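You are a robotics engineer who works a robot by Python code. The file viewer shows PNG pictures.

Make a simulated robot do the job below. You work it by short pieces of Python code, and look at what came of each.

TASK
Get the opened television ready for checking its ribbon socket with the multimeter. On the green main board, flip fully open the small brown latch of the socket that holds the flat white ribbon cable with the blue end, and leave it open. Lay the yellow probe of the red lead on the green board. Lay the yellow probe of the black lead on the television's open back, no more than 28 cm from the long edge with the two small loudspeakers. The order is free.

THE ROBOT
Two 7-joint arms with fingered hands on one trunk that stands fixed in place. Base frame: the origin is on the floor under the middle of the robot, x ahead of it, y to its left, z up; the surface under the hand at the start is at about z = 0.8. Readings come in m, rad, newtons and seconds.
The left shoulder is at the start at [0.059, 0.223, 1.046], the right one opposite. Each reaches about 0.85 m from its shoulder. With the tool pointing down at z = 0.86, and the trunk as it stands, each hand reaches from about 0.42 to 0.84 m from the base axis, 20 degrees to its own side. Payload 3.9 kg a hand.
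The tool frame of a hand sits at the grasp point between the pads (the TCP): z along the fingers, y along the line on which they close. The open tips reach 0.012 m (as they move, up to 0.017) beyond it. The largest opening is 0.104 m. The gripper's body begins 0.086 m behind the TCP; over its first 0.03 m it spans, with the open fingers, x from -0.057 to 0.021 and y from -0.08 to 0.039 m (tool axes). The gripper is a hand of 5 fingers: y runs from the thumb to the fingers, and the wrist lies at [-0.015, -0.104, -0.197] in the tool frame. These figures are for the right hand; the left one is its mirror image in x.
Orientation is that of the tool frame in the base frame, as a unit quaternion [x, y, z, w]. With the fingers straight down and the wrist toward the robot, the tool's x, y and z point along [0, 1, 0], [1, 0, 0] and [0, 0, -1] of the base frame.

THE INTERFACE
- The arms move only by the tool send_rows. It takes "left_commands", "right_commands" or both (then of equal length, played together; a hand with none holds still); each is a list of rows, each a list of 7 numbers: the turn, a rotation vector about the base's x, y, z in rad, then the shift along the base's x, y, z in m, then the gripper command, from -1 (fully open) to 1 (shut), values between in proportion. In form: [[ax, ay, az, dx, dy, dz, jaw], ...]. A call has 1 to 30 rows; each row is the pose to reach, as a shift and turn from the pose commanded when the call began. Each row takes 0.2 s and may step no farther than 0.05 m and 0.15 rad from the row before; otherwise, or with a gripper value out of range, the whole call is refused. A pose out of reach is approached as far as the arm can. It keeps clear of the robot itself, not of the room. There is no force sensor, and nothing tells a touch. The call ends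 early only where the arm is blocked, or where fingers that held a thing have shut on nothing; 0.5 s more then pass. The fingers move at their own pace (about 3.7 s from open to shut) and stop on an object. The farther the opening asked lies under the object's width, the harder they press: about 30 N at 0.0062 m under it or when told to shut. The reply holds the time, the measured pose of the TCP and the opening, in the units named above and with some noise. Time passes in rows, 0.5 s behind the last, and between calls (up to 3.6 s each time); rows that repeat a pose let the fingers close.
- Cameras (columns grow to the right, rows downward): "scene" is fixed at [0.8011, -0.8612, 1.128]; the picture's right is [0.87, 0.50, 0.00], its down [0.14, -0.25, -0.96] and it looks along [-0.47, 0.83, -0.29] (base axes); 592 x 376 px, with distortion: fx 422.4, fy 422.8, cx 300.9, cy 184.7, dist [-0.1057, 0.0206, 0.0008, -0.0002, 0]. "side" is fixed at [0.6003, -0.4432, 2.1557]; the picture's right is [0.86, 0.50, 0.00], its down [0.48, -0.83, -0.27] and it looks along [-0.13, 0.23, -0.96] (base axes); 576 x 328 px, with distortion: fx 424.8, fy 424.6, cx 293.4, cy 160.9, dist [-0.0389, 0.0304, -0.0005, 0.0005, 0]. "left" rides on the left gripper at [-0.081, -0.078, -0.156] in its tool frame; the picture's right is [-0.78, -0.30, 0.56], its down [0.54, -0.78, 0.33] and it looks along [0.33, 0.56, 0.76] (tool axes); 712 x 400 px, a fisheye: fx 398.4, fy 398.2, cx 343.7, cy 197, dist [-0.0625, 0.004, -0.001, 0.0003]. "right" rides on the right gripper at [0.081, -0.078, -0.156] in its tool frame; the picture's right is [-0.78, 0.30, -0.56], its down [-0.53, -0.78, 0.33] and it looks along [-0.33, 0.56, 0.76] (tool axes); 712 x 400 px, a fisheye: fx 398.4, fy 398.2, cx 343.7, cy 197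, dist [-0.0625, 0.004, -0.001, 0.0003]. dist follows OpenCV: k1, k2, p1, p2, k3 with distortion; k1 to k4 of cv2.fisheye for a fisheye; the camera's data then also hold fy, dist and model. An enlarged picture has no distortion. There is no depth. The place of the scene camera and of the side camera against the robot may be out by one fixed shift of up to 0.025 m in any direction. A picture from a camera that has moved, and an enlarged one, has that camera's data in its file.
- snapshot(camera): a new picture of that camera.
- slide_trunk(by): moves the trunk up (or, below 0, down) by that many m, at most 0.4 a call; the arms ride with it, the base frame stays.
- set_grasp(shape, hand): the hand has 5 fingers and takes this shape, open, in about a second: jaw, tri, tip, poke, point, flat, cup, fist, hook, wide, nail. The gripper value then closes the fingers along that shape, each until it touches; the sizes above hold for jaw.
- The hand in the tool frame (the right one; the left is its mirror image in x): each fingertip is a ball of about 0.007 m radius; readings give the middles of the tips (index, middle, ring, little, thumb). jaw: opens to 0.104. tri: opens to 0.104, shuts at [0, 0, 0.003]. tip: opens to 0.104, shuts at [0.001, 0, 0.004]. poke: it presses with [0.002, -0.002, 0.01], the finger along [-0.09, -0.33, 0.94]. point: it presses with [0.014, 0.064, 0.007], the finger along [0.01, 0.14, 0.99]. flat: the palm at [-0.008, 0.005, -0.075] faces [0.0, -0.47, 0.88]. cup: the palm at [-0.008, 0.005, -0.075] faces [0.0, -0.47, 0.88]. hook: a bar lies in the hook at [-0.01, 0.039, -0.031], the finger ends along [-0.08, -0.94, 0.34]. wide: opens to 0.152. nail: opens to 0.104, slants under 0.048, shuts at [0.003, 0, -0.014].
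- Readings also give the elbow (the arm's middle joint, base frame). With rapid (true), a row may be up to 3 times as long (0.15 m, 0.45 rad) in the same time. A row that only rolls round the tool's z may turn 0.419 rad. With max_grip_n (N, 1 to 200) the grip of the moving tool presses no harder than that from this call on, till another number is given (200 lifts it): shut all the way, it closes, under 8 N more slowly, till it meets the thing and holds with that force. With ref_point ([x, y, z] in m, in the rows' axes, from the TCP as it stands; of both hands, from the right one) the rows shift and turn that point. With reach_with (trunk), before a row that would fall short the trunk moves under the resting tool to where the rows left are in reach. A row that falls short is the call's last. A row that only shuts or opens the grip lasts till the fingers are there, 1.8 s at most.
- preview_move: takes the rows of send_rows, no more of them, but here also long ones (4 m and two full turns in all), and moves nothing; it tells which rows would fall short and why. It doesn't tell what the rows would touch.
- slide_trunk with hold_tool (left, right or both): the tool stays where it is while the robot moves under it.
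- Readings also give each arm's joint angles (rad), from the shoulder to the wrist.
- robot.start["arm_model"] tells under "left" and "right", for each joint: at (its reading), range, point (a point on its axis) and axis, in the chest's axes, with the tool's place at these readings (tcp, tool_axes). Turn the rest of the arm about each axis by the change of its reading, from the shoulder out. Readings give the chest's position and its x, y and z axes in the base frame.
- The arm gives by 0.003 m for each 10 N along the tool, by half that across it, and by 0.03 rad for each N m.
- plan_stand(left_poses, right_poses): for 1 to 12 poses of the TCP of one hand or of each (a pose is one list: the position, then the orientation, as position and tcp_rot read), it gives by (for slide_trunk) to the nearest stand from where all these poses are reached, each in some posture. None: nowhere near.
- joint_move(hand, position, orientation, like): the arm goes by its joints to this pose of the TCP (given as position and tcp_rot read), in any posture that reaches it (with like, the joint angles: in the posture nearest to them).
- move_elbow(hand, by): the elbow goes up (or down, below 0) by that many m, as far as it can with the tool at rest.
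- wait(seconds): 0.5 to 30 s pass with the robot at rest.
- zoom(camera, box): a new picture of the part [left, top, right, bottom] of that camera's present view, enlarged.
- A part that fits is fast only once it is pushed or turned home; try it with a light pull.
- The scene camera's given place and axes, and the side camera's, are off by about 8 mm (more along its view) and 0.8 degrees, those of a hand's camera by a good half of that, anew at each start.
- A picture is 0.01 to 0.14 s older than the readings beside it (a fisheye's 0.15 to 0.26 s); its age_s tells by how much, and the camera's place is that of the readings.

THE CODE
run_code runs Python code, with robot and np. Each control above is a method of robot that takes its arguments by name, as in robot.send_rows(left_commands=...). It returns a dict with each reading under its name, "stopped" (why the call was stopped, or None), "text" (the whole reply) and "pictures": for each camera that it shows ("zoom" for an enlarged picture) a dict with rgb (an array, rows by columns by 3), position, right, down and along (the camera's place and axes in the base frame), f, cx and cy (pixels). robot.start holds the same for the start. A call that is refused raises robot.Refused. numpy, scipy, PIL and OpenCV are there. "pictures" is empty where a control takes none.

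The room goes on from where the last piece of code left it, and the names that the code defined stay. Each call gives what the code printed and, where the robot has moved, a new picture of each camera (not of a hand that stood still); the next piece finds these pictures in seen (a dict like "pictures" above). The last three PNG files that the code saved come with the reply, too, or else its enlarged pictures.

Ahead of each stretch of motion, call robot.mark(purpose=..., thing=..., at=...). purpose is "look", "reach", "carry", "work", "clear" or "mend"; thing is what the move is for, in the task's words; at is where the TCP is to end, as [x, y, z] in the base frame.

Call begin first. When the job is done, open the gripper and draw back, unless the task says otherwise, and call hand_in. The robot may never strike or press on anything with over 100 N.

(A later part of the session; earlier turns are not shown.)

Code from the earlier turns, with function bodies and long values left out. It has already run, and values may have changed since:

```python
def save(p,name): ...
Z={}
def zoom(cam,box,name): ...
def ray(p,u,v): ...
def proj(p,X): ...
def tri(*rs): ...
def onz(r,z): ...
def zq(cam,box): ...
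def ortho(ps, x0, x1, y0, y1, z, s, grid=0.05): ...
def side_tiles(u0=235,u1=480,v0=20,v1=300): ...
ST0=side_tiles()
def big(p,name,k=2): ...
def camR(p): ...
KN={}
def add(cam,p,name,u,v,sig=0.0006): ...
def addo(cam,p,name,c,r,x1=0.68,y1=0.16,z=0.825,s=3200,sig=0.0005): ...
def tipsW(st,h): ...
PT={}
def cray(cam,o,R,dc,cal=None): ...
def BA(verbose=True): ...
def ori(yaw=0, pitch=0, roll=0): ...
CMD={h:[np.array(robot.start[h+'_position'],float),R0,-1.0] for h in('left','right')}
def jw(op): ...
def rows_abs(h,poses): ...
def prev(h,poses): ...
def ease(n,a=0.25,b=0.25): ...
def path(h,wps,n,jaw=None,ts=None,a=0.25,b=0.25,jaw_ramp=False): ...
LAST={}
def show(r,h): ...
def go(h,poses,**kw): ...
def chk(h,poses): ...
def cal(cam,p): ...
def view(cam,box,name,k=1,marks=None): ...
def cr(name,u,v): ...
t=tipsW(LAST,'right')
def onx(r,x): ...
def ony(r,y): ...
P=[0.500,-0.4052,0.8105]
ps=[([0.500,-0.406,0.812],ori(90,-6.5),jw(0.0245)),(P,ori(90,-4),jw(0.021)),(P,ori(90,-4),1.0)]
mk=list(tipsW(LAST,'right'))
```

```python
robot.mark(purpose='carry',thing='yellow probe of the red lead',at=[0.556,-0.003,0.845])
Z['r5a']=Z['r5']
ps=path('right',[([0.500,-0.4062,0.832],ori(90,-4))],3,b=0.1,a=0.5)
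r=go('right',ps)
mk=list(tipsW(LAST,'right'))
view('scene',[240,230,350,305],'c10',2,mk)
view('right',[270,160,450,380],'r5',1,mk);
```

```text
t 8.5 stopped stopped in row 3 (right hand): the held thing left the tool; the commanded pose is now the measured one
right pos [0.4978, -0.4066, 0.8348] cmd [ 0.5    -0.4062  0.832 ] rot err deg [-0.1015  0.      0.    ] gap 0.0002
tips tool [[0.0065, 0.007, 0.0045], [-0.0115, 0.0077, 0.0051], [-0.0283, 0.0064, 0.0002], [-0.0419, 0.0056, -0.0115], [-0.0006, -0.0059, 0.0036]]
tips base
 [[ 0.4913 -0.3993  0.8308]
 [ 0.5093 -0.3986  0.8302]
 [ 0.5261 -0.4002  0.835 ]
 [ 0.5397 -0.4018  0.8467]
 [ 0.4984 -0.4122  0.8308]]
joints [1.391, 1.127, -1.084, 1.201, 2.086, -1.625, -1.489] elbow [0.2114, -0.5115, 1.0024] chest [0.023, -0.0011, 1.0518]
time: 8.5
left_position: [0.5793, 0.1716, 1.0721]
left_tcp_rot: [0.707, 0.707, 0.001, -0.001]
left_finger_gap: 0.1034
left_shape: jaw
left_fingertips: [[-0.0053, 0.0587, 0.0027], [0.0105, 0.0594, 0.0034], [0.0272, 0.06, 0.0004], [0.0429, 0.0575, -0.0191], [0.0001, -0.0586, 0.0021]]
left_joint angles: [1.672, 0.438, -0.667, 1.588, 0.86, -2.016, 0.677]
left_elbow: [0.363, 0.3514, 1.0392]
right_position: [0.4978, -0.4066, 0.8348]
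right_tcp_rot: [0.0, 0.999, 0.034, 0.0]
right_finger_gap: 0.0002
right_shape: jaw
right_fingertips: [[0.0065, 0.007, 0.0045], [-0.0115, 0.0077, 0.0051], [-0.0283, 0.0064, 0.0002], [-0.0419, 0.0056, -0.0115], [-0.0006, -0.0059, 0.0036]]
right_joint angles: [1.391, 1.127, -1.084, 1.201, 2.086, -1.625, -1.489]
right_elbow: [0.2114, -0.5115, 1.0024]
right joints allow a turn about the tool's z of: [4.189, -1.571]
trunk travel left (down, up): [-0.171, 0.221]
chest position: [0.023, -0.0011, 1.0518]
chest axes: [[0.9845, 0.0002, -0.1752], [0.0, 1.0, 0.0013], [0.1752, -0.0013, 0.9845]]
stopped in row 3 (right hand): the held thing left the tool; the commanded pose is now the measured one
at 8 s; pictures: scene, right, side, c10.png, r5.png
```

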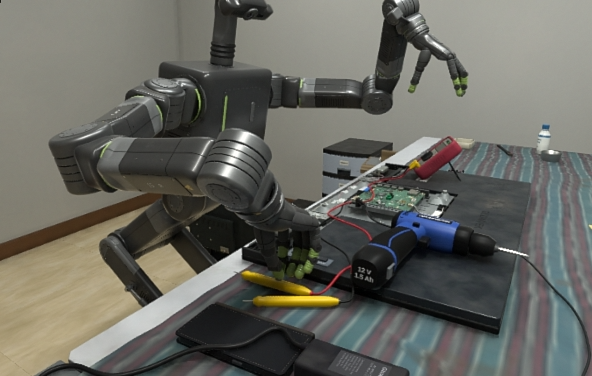

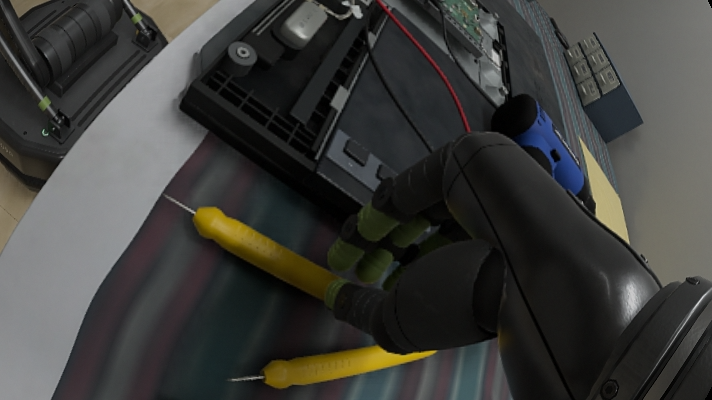

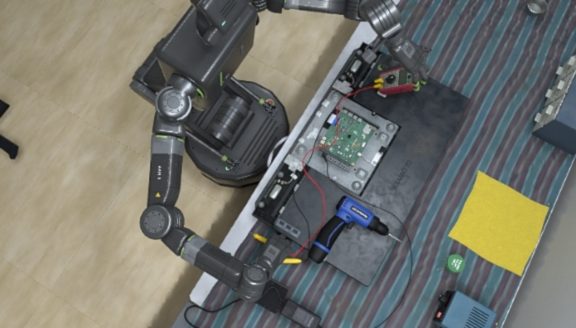

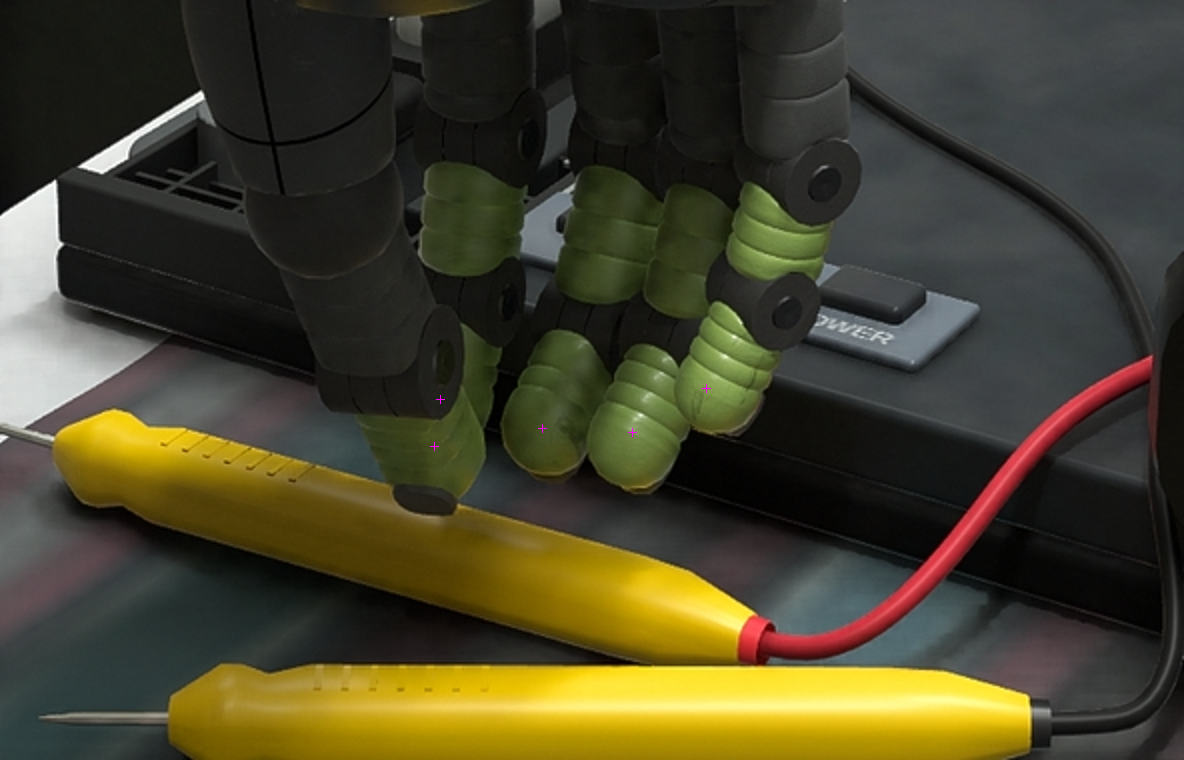

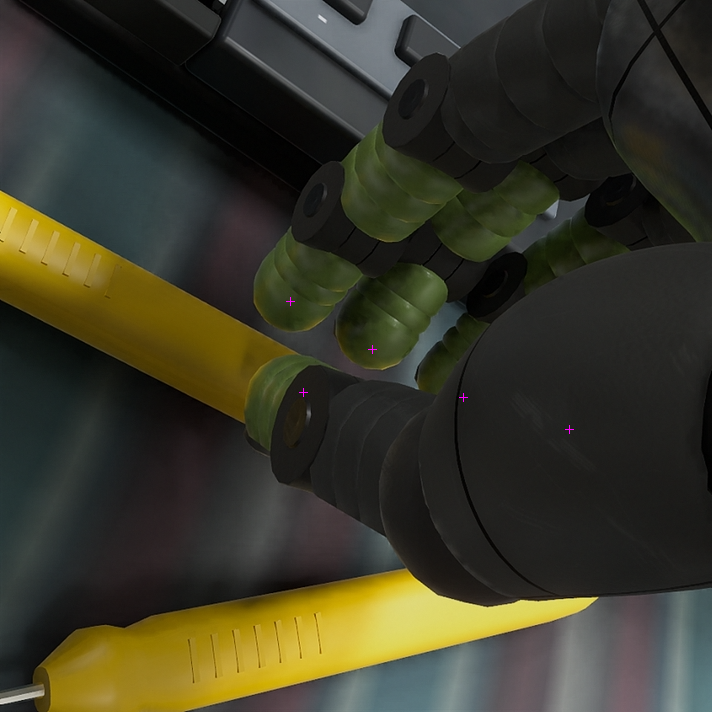

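```python
def sync(h):
    CMD[h][0]=np.array(LAST[h+'_position'],float)
sync('right')
t=tipsW(LAST,'right'); KN.update(R3in=t[0],R3mi=t[1],R3ri=t[2],R3li=t[3],R3th=t[4])
for n,u,v in [('R3mi',548,427),('R3ri',636,440),('R3li',722,388)]: add('scene',Z['c10'],n,u,v,0.001)
for n,u,v in [('R3in',292,293),('R3mi',375,329)]: add('right',Z['r5'],n,u,v,0.001)
print('mid tip by cameras',tri(cr('c10',548,427),cr('r5',375,329)),t[1])
view('right',[140,170,300,400],'r6',1)
view('scene',[228,255,318,315],'c11',2)
view('side',[240,215,320,275],'s8',2);
```

```text
mid tip by cameras (array([ 0.5088, -0.3951,  0.8293]), [0.0007048736775761847, 0.0007048736775762639]) [ 0.5093 -0.3986  0.8302]
at 8 s; pictures: r6.png, c11.png, s8.png
```

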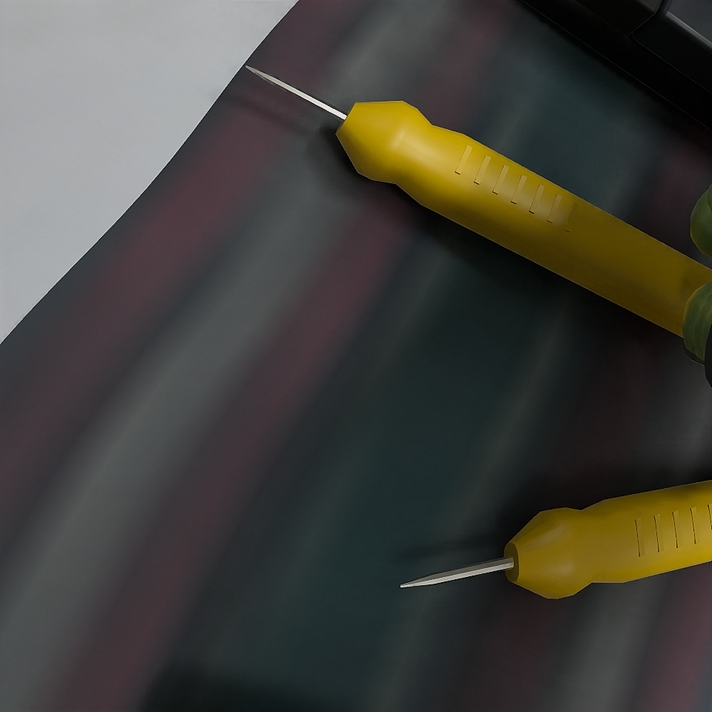

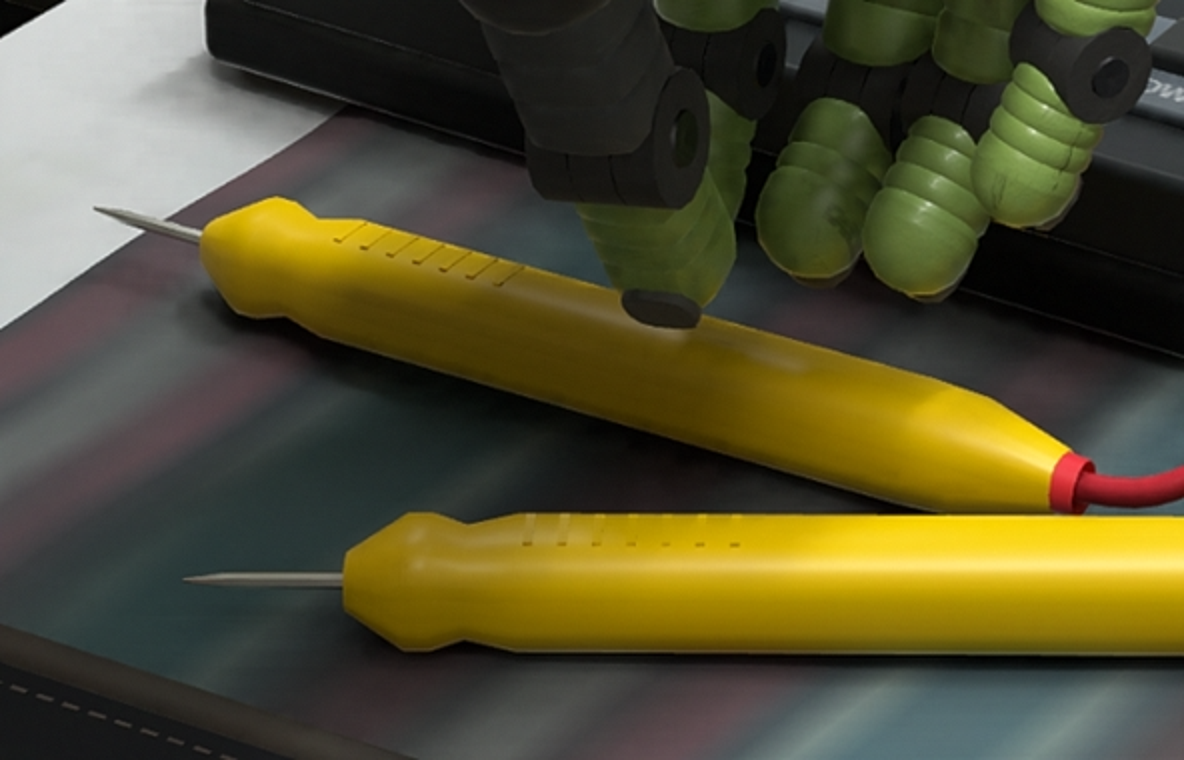

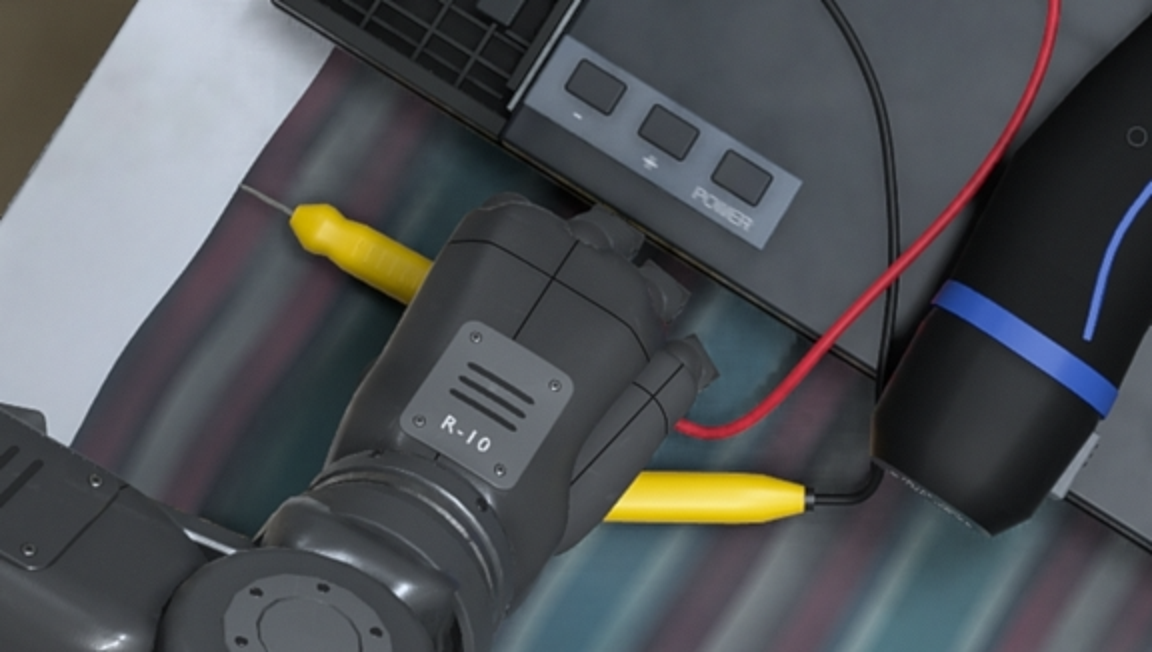

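```python
add('right',Z['r6'],'blk_tip',401,586);add('right',Z['r6'],'blk_nose',512,563)
add('right',Z['r6'],'red_tip2',246,67);add('scene',Z['c11'],'red_tip2',94,208);add('side',Z['s8'],'red_tip2',240,186)
add('right',Z['r6'],'red_nose2',347,119);add('scene',Z['c11'],'red_nose2',206,239);add('side',Z['s8'],'red_nose2',293,213)
add('side',Z['s8'],'plus',650,162)
BA(False)
for k in('red_back','red_nose2','red_tip2','blk_back','blk_nose','blk_tip','latchNL','latchNR','v12','plus'):print(k,PT[k])
print('red back',onz(cr('c11',1075,484),PT['red_tip2'][2]))
print('diam',np.linalg.norm(cr('c11',800,513)[1]-cr('c11',800,654)[1])*np.linalg.norm(cr('c11',800,513)[0]-np.array([0.525,-0.44,0.807])))
print('mid tip by cameras',tri(cr('c10',548,427),cr('r5',375,329)),t[1])
print('tip diam',np.linalg.norm(cr('c11',863,243)[1]-cr('c11',975,243)[1])*np.linalg.norm(cr('c11',800,513)[0]-t[2]))
print('mid outer',onz(cr('s8',622,218),0.862),'tv edge',onz(cr('s8',503,140),0.827))
```

```text
rms mm 0.5906165291709713 shift [ 0.0024 -0.0167  0.0121]
{'scene': array([-0.0009, -0.0004, -0.0014, -0.0075, -0.0069, -0.035 ]), 'side': array([ 0.0037, -0.0035, -0.0033, -0.006 ,  0.0102, -0.0185]), 'left': array([-0.0011,  0.0036,  0.0072, -0.0035,  0.0051, -0.0034]), 'right': array([-0.0012, -0.0058, -0.0002, -0.0034, -0.0029,  0.0037])}
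[('scene', 'Rli', np.float64(1.2)), ('scene', 'Rri', np.float64(1.2)), ('right', 'Rin', np.float64(2.2)), ('right', 'Rmi', np.float64(1.7)), ('right', 'Rri', np.float64(1.9)), ('left', 'Lth', np.float64(1.7)), ('scene', 'R2in', np.float64(1.5)), ('scene', 'R2mi', np.float64(1.2)), ('scene', 'R2li', np.float64(1.0)), ('scene', 'R2th', np.float64(2.4)), ('right', 'R2in', np.float64(1.6)), ('right', 'R2mi', np.float64(1.0)), ('right', 'R2ri', np.float64(0.9)), ('scene', 'R3ri', np.float64(1.2)), ('scene', 'R3li', np.float64(2.0)), ('right', 'R3mi', np.float64(2.8))]
red_back [ 0.5485 -0.4038  0.8074]
red_nose2 [ 0.422  -0.4067  0.8079]
red_tip2 [ 0.4038 -0.4077  0.8078]
blk_back [ 0.5939 -0.4006  0.8068]
blk_nose [ 0.4844 -0.4624  0.8068]
blk_tip [ 0.4681 -0.4716  0.8067]
latchNL [0.4663 0.07   0.8368]
latchNR [0.4656 0.0362 0.8368]
v12 [ 0.5448 -0.0143  0.8305]
plus [ 0.5062 -0.3422  0.8286]
red back [ 0.5491 -0.4029  0.8078]
diam 0.015840663261797686
mid tip by cameras (array([ 0.5088, -0.3958,  0.8297]), [0.0006606560271199624, 0.0006606560271200064]) [ 0.5093 -0.3986  0.8302]
tip diam 0.013572004952471151
mid outer [ 0.5096 -0.3628  0.862 ] tv edge [ 0.4658 -0.3584  0.827 ]
at 8 s; pictures: none, as the robot has not moved
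```

```python
robot.mark(purpose='mend',thing='yellow probe of the red lead',at=[0.497,-0.4055,0.809])
c=CMD['right']
ps=[(c[0].copy(),c[1],jw(0.025))]+path('right',[([0.497,-0.4065,0.8115],ori(92,-7))],4,jaw=jw(0.025),b=0.5)
r=go('right',ps)
mk=list(tipsW(LAST,'right'))
view('scene',[240,240,350,315],'c10',2,mk)
view('right',[270,160,450,380],'r5',1,mk);
```

```text
t 10.6 stopped None
right pos [0.4983, -0.4075, 0.8153] cmd [ 0.497  -0.4065  0.8115] rot err deg [-0.0004 -0.2403  0.0519] gap 0.0223
tips tool [[0.006, 0.019, 0.0033], [-0.0108, 0.0188, 0.0041], [-0.028, 0.0197, -0.0001], [-0.0416, 0.0208, -0.012], [-0.0012, -0.0211, 0.0032]]
tips base
 [[ 0.4916 -0.3885  0.8143]
 [ 0.5084 -0.388   0.8136]
 [ 0.5256 -0.387   0.8179]
 [ 0.5391 -0.3868  0.8299]
 [ 0.5003 -0.428   0.8096]]
joints [1.342, 1.103, -1.073, 1.134, 2.121, -1.637, -1.585] elbow [0.2116, -0.5065, 0.9905] chest [0.0226, -0.0002, 1.0518]
at 11 s; pictures: scene, right, side, c10.png, r5.png
```

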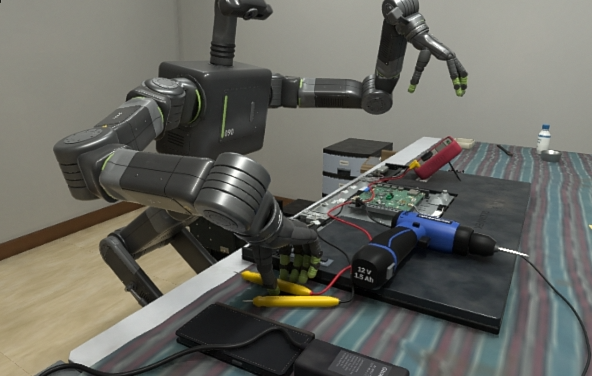

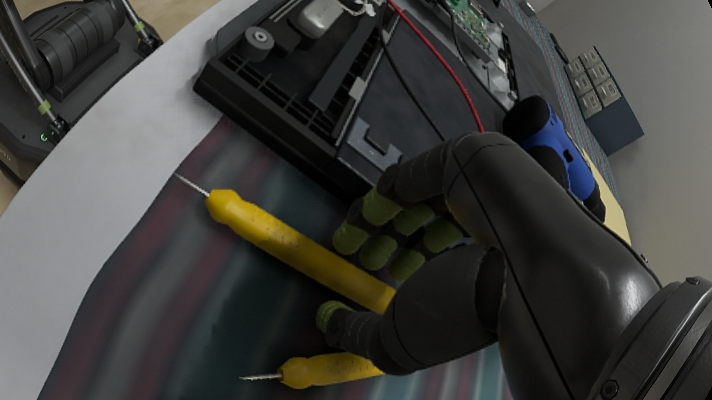

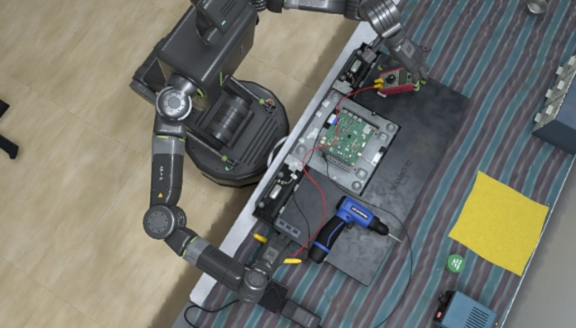

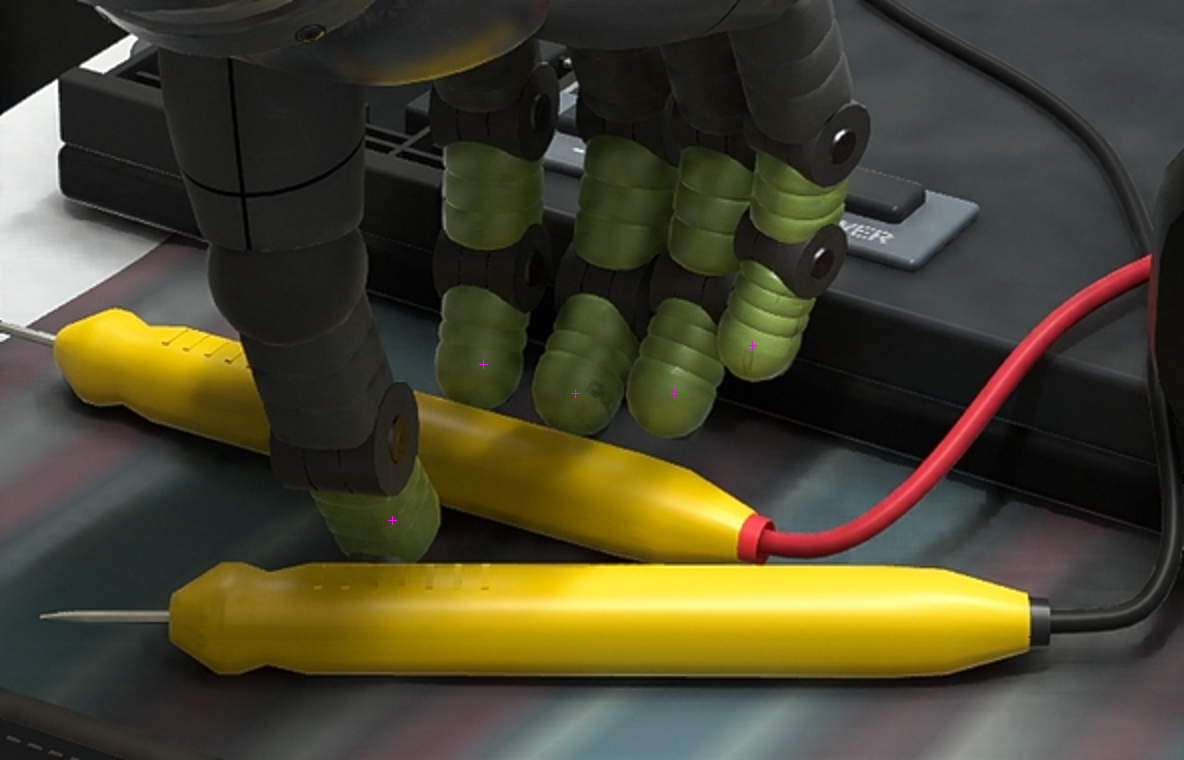

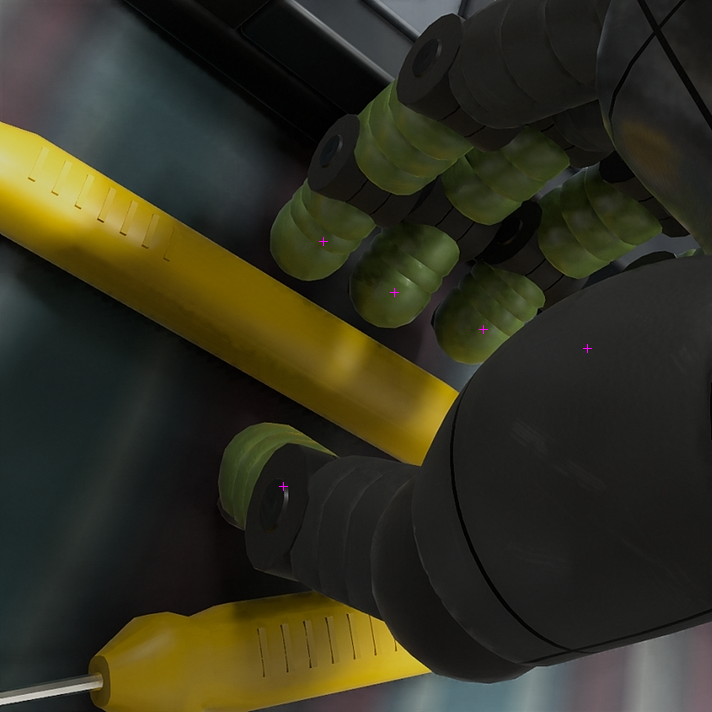

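```python
ps=path('right',[([0.4965,-0.4052,0.8065],ori(92,-2.5))],2,jaw=jw(0.0215))
r=go('right',ps)
mk=list(tipsW(LAST,'right'))
view('scene',[240,240,350,315],'c10',2,mk)
view('right',[270,160,450,380],'r5',1,mk);
```

```text
t 11.5 stopped None
right pos [0.4988, -0.4058, 0.8128] cmd [ 0.4965 -0.4052  0.8065] rot err deg [-0.5452 -0.3981  0.0542] gap 0.0207
tips tool [[0.006, 0.0181, 0.0039], [-0.0105, 0.0184, 0.0046], [-0.0273, 0.0191, -0.0001], [-0.0419, 0.0194, -0.0119], [0.0002, -0.0201, 0.0031]]
tips base
 [[ 0.4922 -0.3878  0.8095]
 [ 0.5087 -0.3869  0.8089]
 [ 0.5254 -0.3857  0.8137]
 [ 0.5399 -0.3853  0.8256]
 [ 0.4993 -0.4258  0.809 ]]
joints [1.358, 1.11, -1.089, 1.197, 2.046, -1.607, -1.532] elbow [0.2147, -0.5088, 0.9942] chest [0.0212, -0.0003, 1.0512]
at 12 s; pictures: scene, right, side, c10.png, r5.png
```

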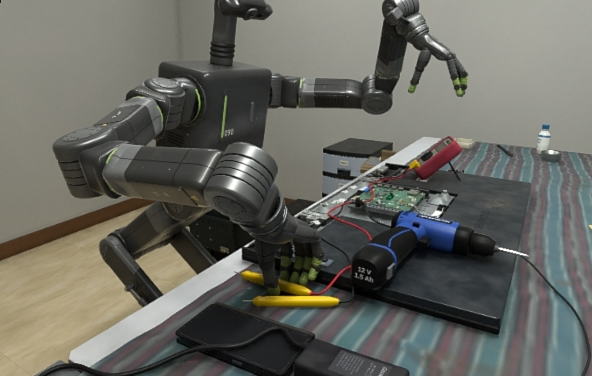

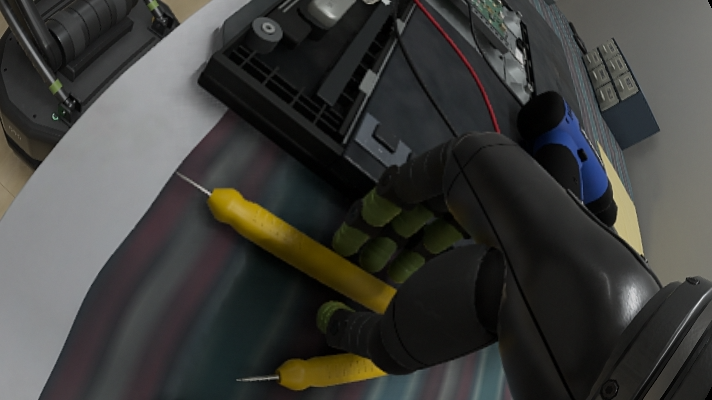

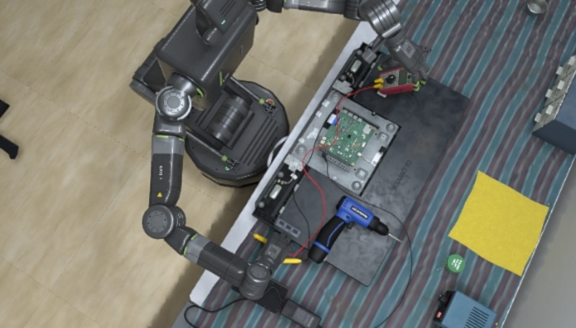

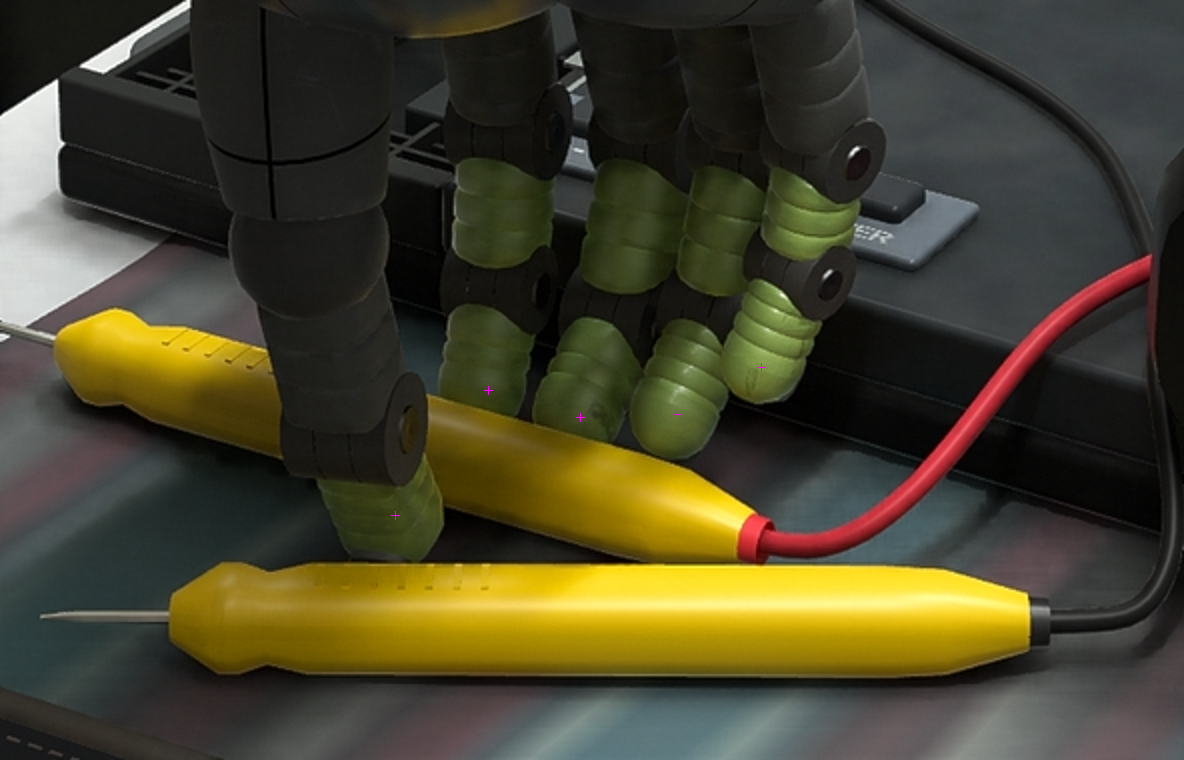

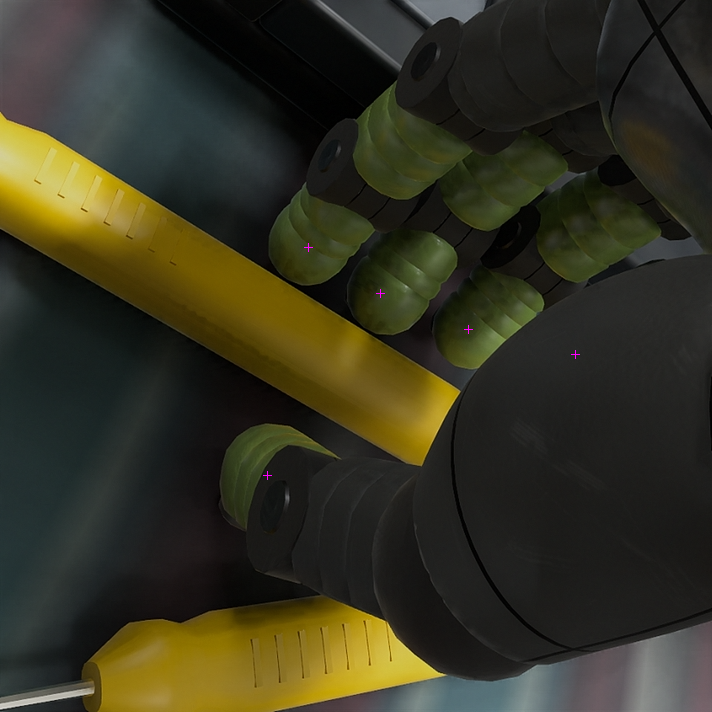

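```python
P=[0.4965,-0.4045,0.8088]
r=go('right',[(P,ori(92,-2.0),jw(0.0215)),(P,ori(92,-2.0),1.0)],max_grip_n=6)
mk=list(tipsW(LAST,'right'))
view('scene',[240,240,350,315],'c10',2,mk)
view('right',[270,160,450,380],'r5',1,mk);
```

```text
t 13.4 stopped None
right pos [0.4985, -0.4042, 0.8132] cmd [ 0.4965 -0.4045  0.8088] rot err deg [-0.5036 -0.3885  0.056 ] gap 0.0003
tips tool [[0.0058, 0.0063, 0.0049], [-0.0108, 0.0066, 0.0034], [-0.0287, 0.0061, 0.0014], [-0.0431, 0.0014, -0.0125], [0.0, -0.0164, 0.0038]]
tips base
 [[ 0.4925 -0.398   0.8084]
 [ 0.5091 -0.3971  0.81  ]
 [ 0.527  -0.397   0.8121]
 [ 0.5415 -0.4016  0.826 ]
 [ 0.4991 -0.4205  0.809 ]]
joints [1.358, 1.115, -1.087, 1.215, 2.042, -1.604, -1.524] elbow [0.2095, -0.5103, 0.9925] chest [0.0216, -0.0003, 1.0511]
at 13 s; pictures: scene, right, side, c10.png, r5.png
```

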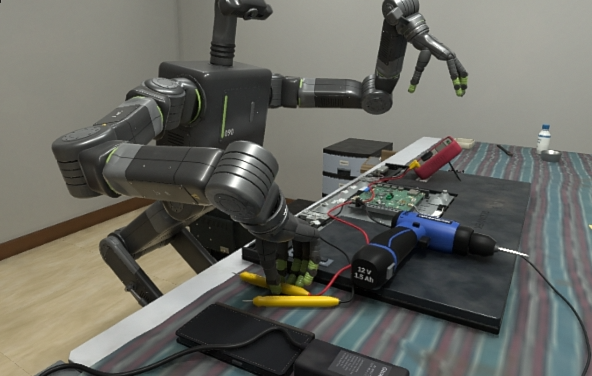

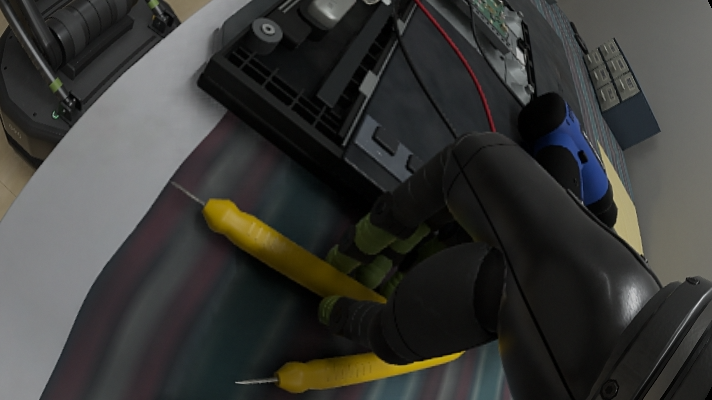

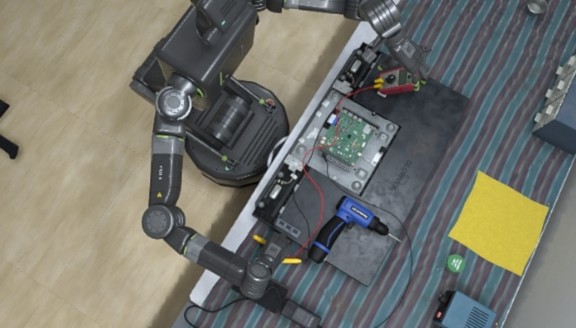

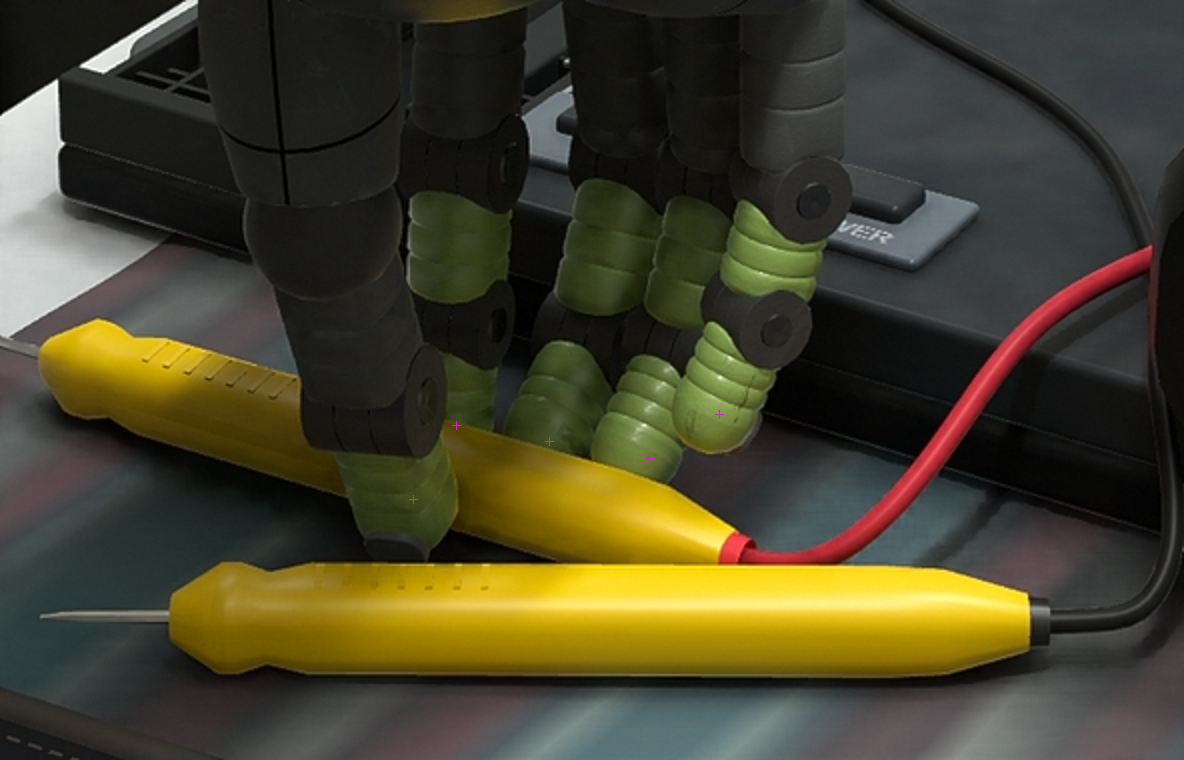

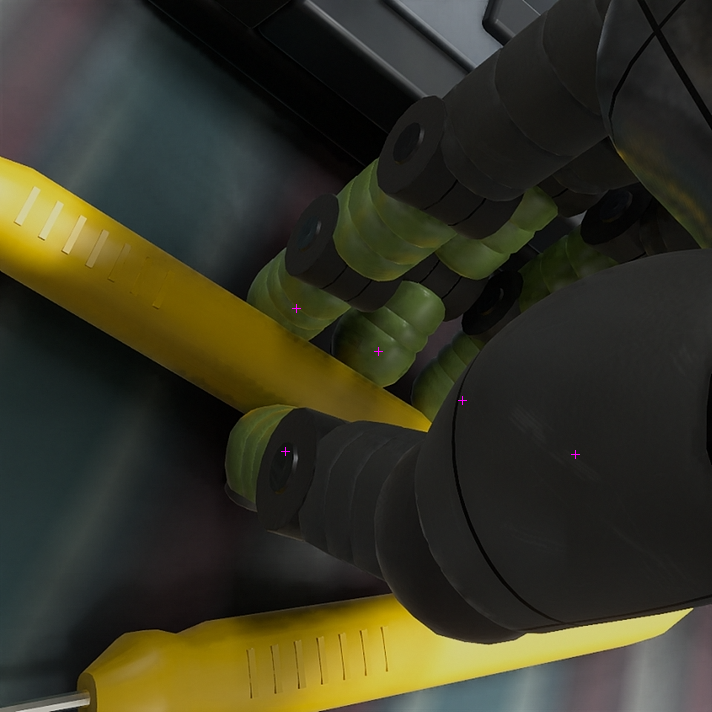

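```python
robot.mark(purpose='carry',thing='yellow probe of the red lead',at=[0.556,-0.003,0.845])
ps=[([0.4965,-0.4045,0.8088+dz],ori(92,-2),1.0) for dz in (0.004,0.010,0.018,0.026)]
r=go('right',ps)
mk=list(tipsW(LAST,'right'))
view('scene',[240,230,350,305],'c10',2,mk)
view('right',[270,160,450,380],'r5',1,mk);
```

```text
t 14.6 stopped None
right pos [0.498, -0.4052, 0.8336] cmd [ 0.4965 -0.4045  0.8348] rot err deg [-0.164  -0.1514 -0.0547] gap 0.0008
tips tool [[0.0074, 0.0068, 0.0061], [-0.0108, 0.0066, 0.0034], [-0.0276, 0.0053, 0.0008], [-0.0431, 0.0014, -0.0125], [0.0, -0.0175, 0.0042]]
tips base
 [[ 0.4904 -0.3985  0.8277]
 [ 0.5086 -0.3981  0.8304]
 [ 0.5254 -0.3989  0.833 ]
 [ 0.541  -0.4027  0.8462]
 [ 0.4986 -0.4225  0.8288]]
joints [1.393, 1.117, -1.07, 1.218, 2.042, -1.649, -1.487] elbow [0.2134, -0.5089, 1.0017] chest [0.0227, 0.0001, 1.0526]
at 15 s; pictures: scene, right, side, c10.png, r5.png
```

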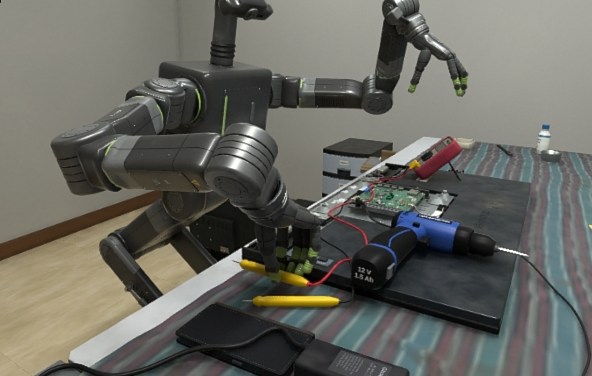

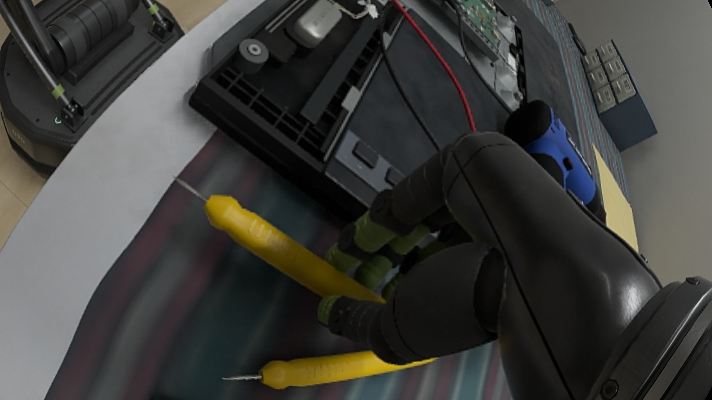

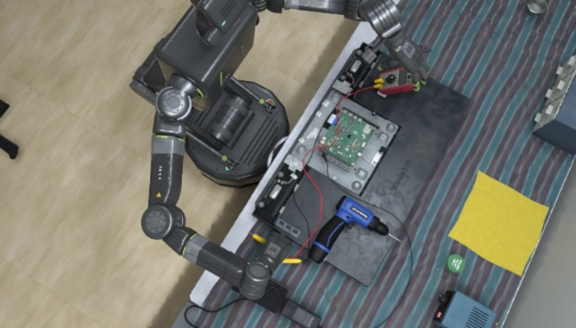

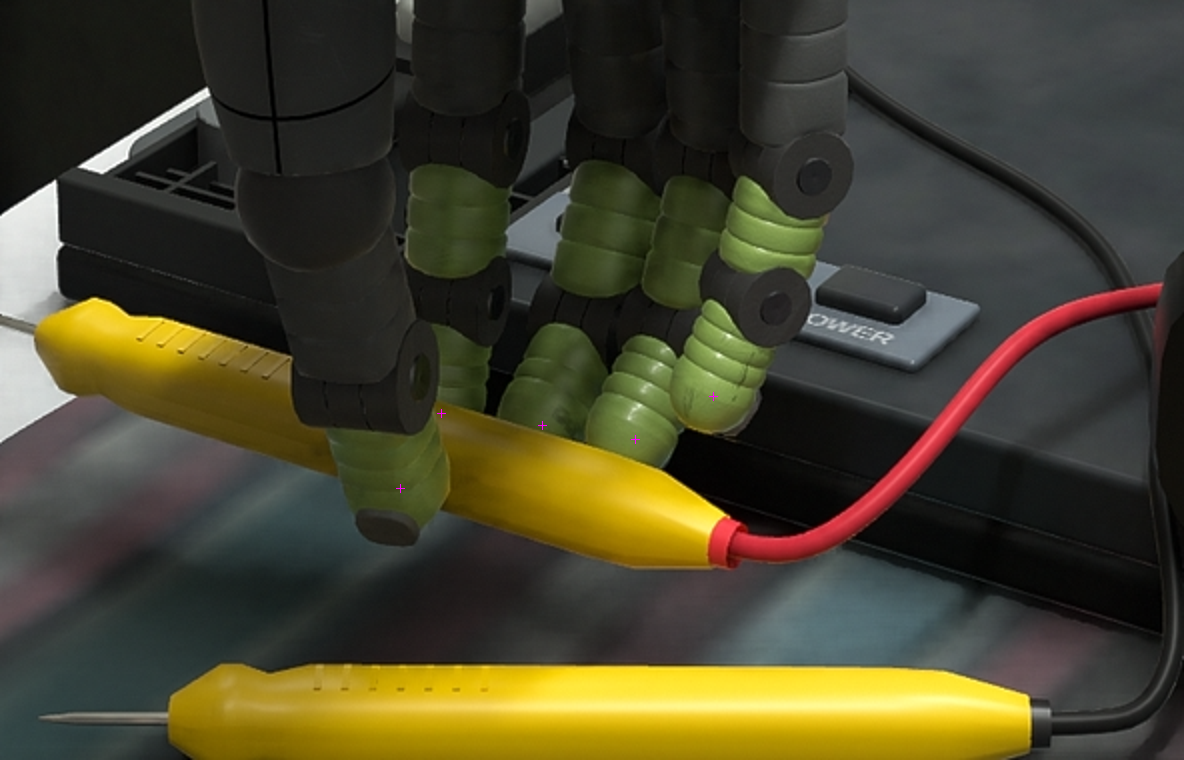

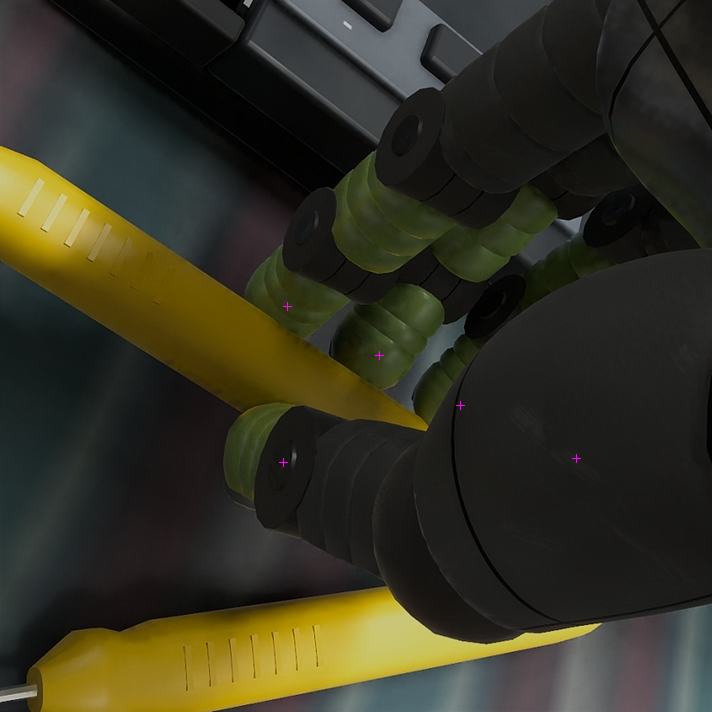

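```python
plug=tri(cr('c7',672,77),cr('s5',235,185));print(plug);plug=plug[0]
Sc=cal('side',ST0[0])
def from_oside(c,r,z):
    X=np.array([0.83-r/1600,0.40-c/1600,0.825]);d=X-ST0[0]['position'];d/=np.linalg.norm(d)
    return onz(cray('side',np.array(ST0[0]['position']),camR(ST0[0]),camR(ST0[0]).T@d),z)
tr_=[(285,525,.836),(325,565,.833),(375,597,.832),(430,609,.832),(490,596,.837),(535,570,.84),(590,541,.836),(640,529,.834),(680,545,.835),(710,585,.837),(750,613,.833),(795,623,.83),(840,610,.83),(868,570,.831),(888,510,.831),(915,450,.831),(970,412,.831),(1030,384,.831),(1090,378,.831),(1200,400,.832),(1255,412,.815),(1267,445,.808)]
C=np.array([plug]+[from_oside(*a) for a in tr_]);print(C);print('len',np.linalg.norm(np.diff(C,axis=0),axis=1).sum())
for P,y in (([0.51,-0.40,0.98],70),([0.52,-0.40,1.03],50),([0.53,-0.40,1.08],40)):
    b=np.array(P)+ori(y).apply([-0.05,-0.005,0.004]);print(b,np.linalg.norm(b-plug))
```

```text
(array([0.5172, 0.2192, 0.8562]), [2.229023477484951e-05, 2.2290234774739476e-05])
[[ 0.5172  0.2192  0.8562]
 [ 0.4955  0.2111  0.836 ]
 [ 0.4702  0.1873  0.833 ]
 [ 0.4501  0.1563  0.832 ]
 [ 0.4427  0.1216  0.832 ]
 [ 0.4516  0.0818  0.837 ]
 [ 0.4683  0.0524  0.84  ]
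 [ 0.4863  0.0195  0.836 ]
 [ 0.4938 -0.0112  0.834 ]
 [ 0.4839 -0.0367  0.835 ]
 [ 0.4591 -0.0563  0.837 ]
 [ 0.4411 -0.0803  0.833 ]
 [ 0.4346 -0.1078  0.83  ]
 [ 0.4429 -0.1362  0.83  ]
 [ 0.4683 -0.154   0.831 ]
 [ 0.5062 -0.1665  0.831 ]
 [ 0.544  -0.1834  0.831 ]
 [ 0.5681 -0.2179  0.831 ]
 [ 0.5859 -0.2556  0.831 ]
 [ 0.5898 -0.2934  0.831 ]
 [ 0.5763 -0.3628  0.832 ]
 [ 0.5684 -0.3966  0.815 ]
 [ 0.5472 -0.4041  0.808 ]]
len 0.7968935734651877
[ 0.5553 -0.4218  0.976 ] 0.6532512052079104
[ 0.5551 -0.436   1.026 ] 0.6779181845441434
[ 0.5583 -0.4415  1.076 ] 0.6975732891950316
at 15 s; pictures: none, as the robot has not moved
```

```python
ps=path('right',[([0.505,-0.407,0.91],ori(80,-2)),([0.535,-0.41,1.07],ori(35,0))],13,ts=[0,0.33,1])
chk('right',ps)
r=go('right',ps)
view('scene',[250,60,480,280],'c12',2)
view('side',[270,60,420,230],'s9',2)
view('right',[270,160,450,380],'r5',1,list(tipsW(LAST,'right')));
```

```text
max step 0.025060336374816455 0.12034234589237894
t 17.6 stopped None
right pos [0.5364, -0.411, 1.0696] cmd [ 0.535 -0.41   1.07 ] rot err deg [-0.2563  0.0042 -0.1807] gap 0.0
tips tool [[0.0062, 0.0023, 0.0029], [-0.0104, 0.0046, 0.0027], [-0.0276, 0.0046, -0.001], [-0.0432, 0.0059, -0.0117], [-0.0018, -0.0058, 0.0018]]
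tips base
 [[ 0.5347 -0.4046  1.0667]
 [ 0.5461 -0.4169  1.0669]
 [ 0.5559 -0.431   1.0707]
 [ 0.5659 -0.443   1.0814]
 [ 0.5327 -0.4158  1.0678]]
joints [1.911, 1.101, -1.042, 1.312, 1.7, -1.641, -0.326] elbow [0.2189, -0.509, 1.0851] chest [0.0226, 0.0001, 1.0525]
at 18 s; pictures: scene, right, side, c12.png, s9.png, r5.png
```

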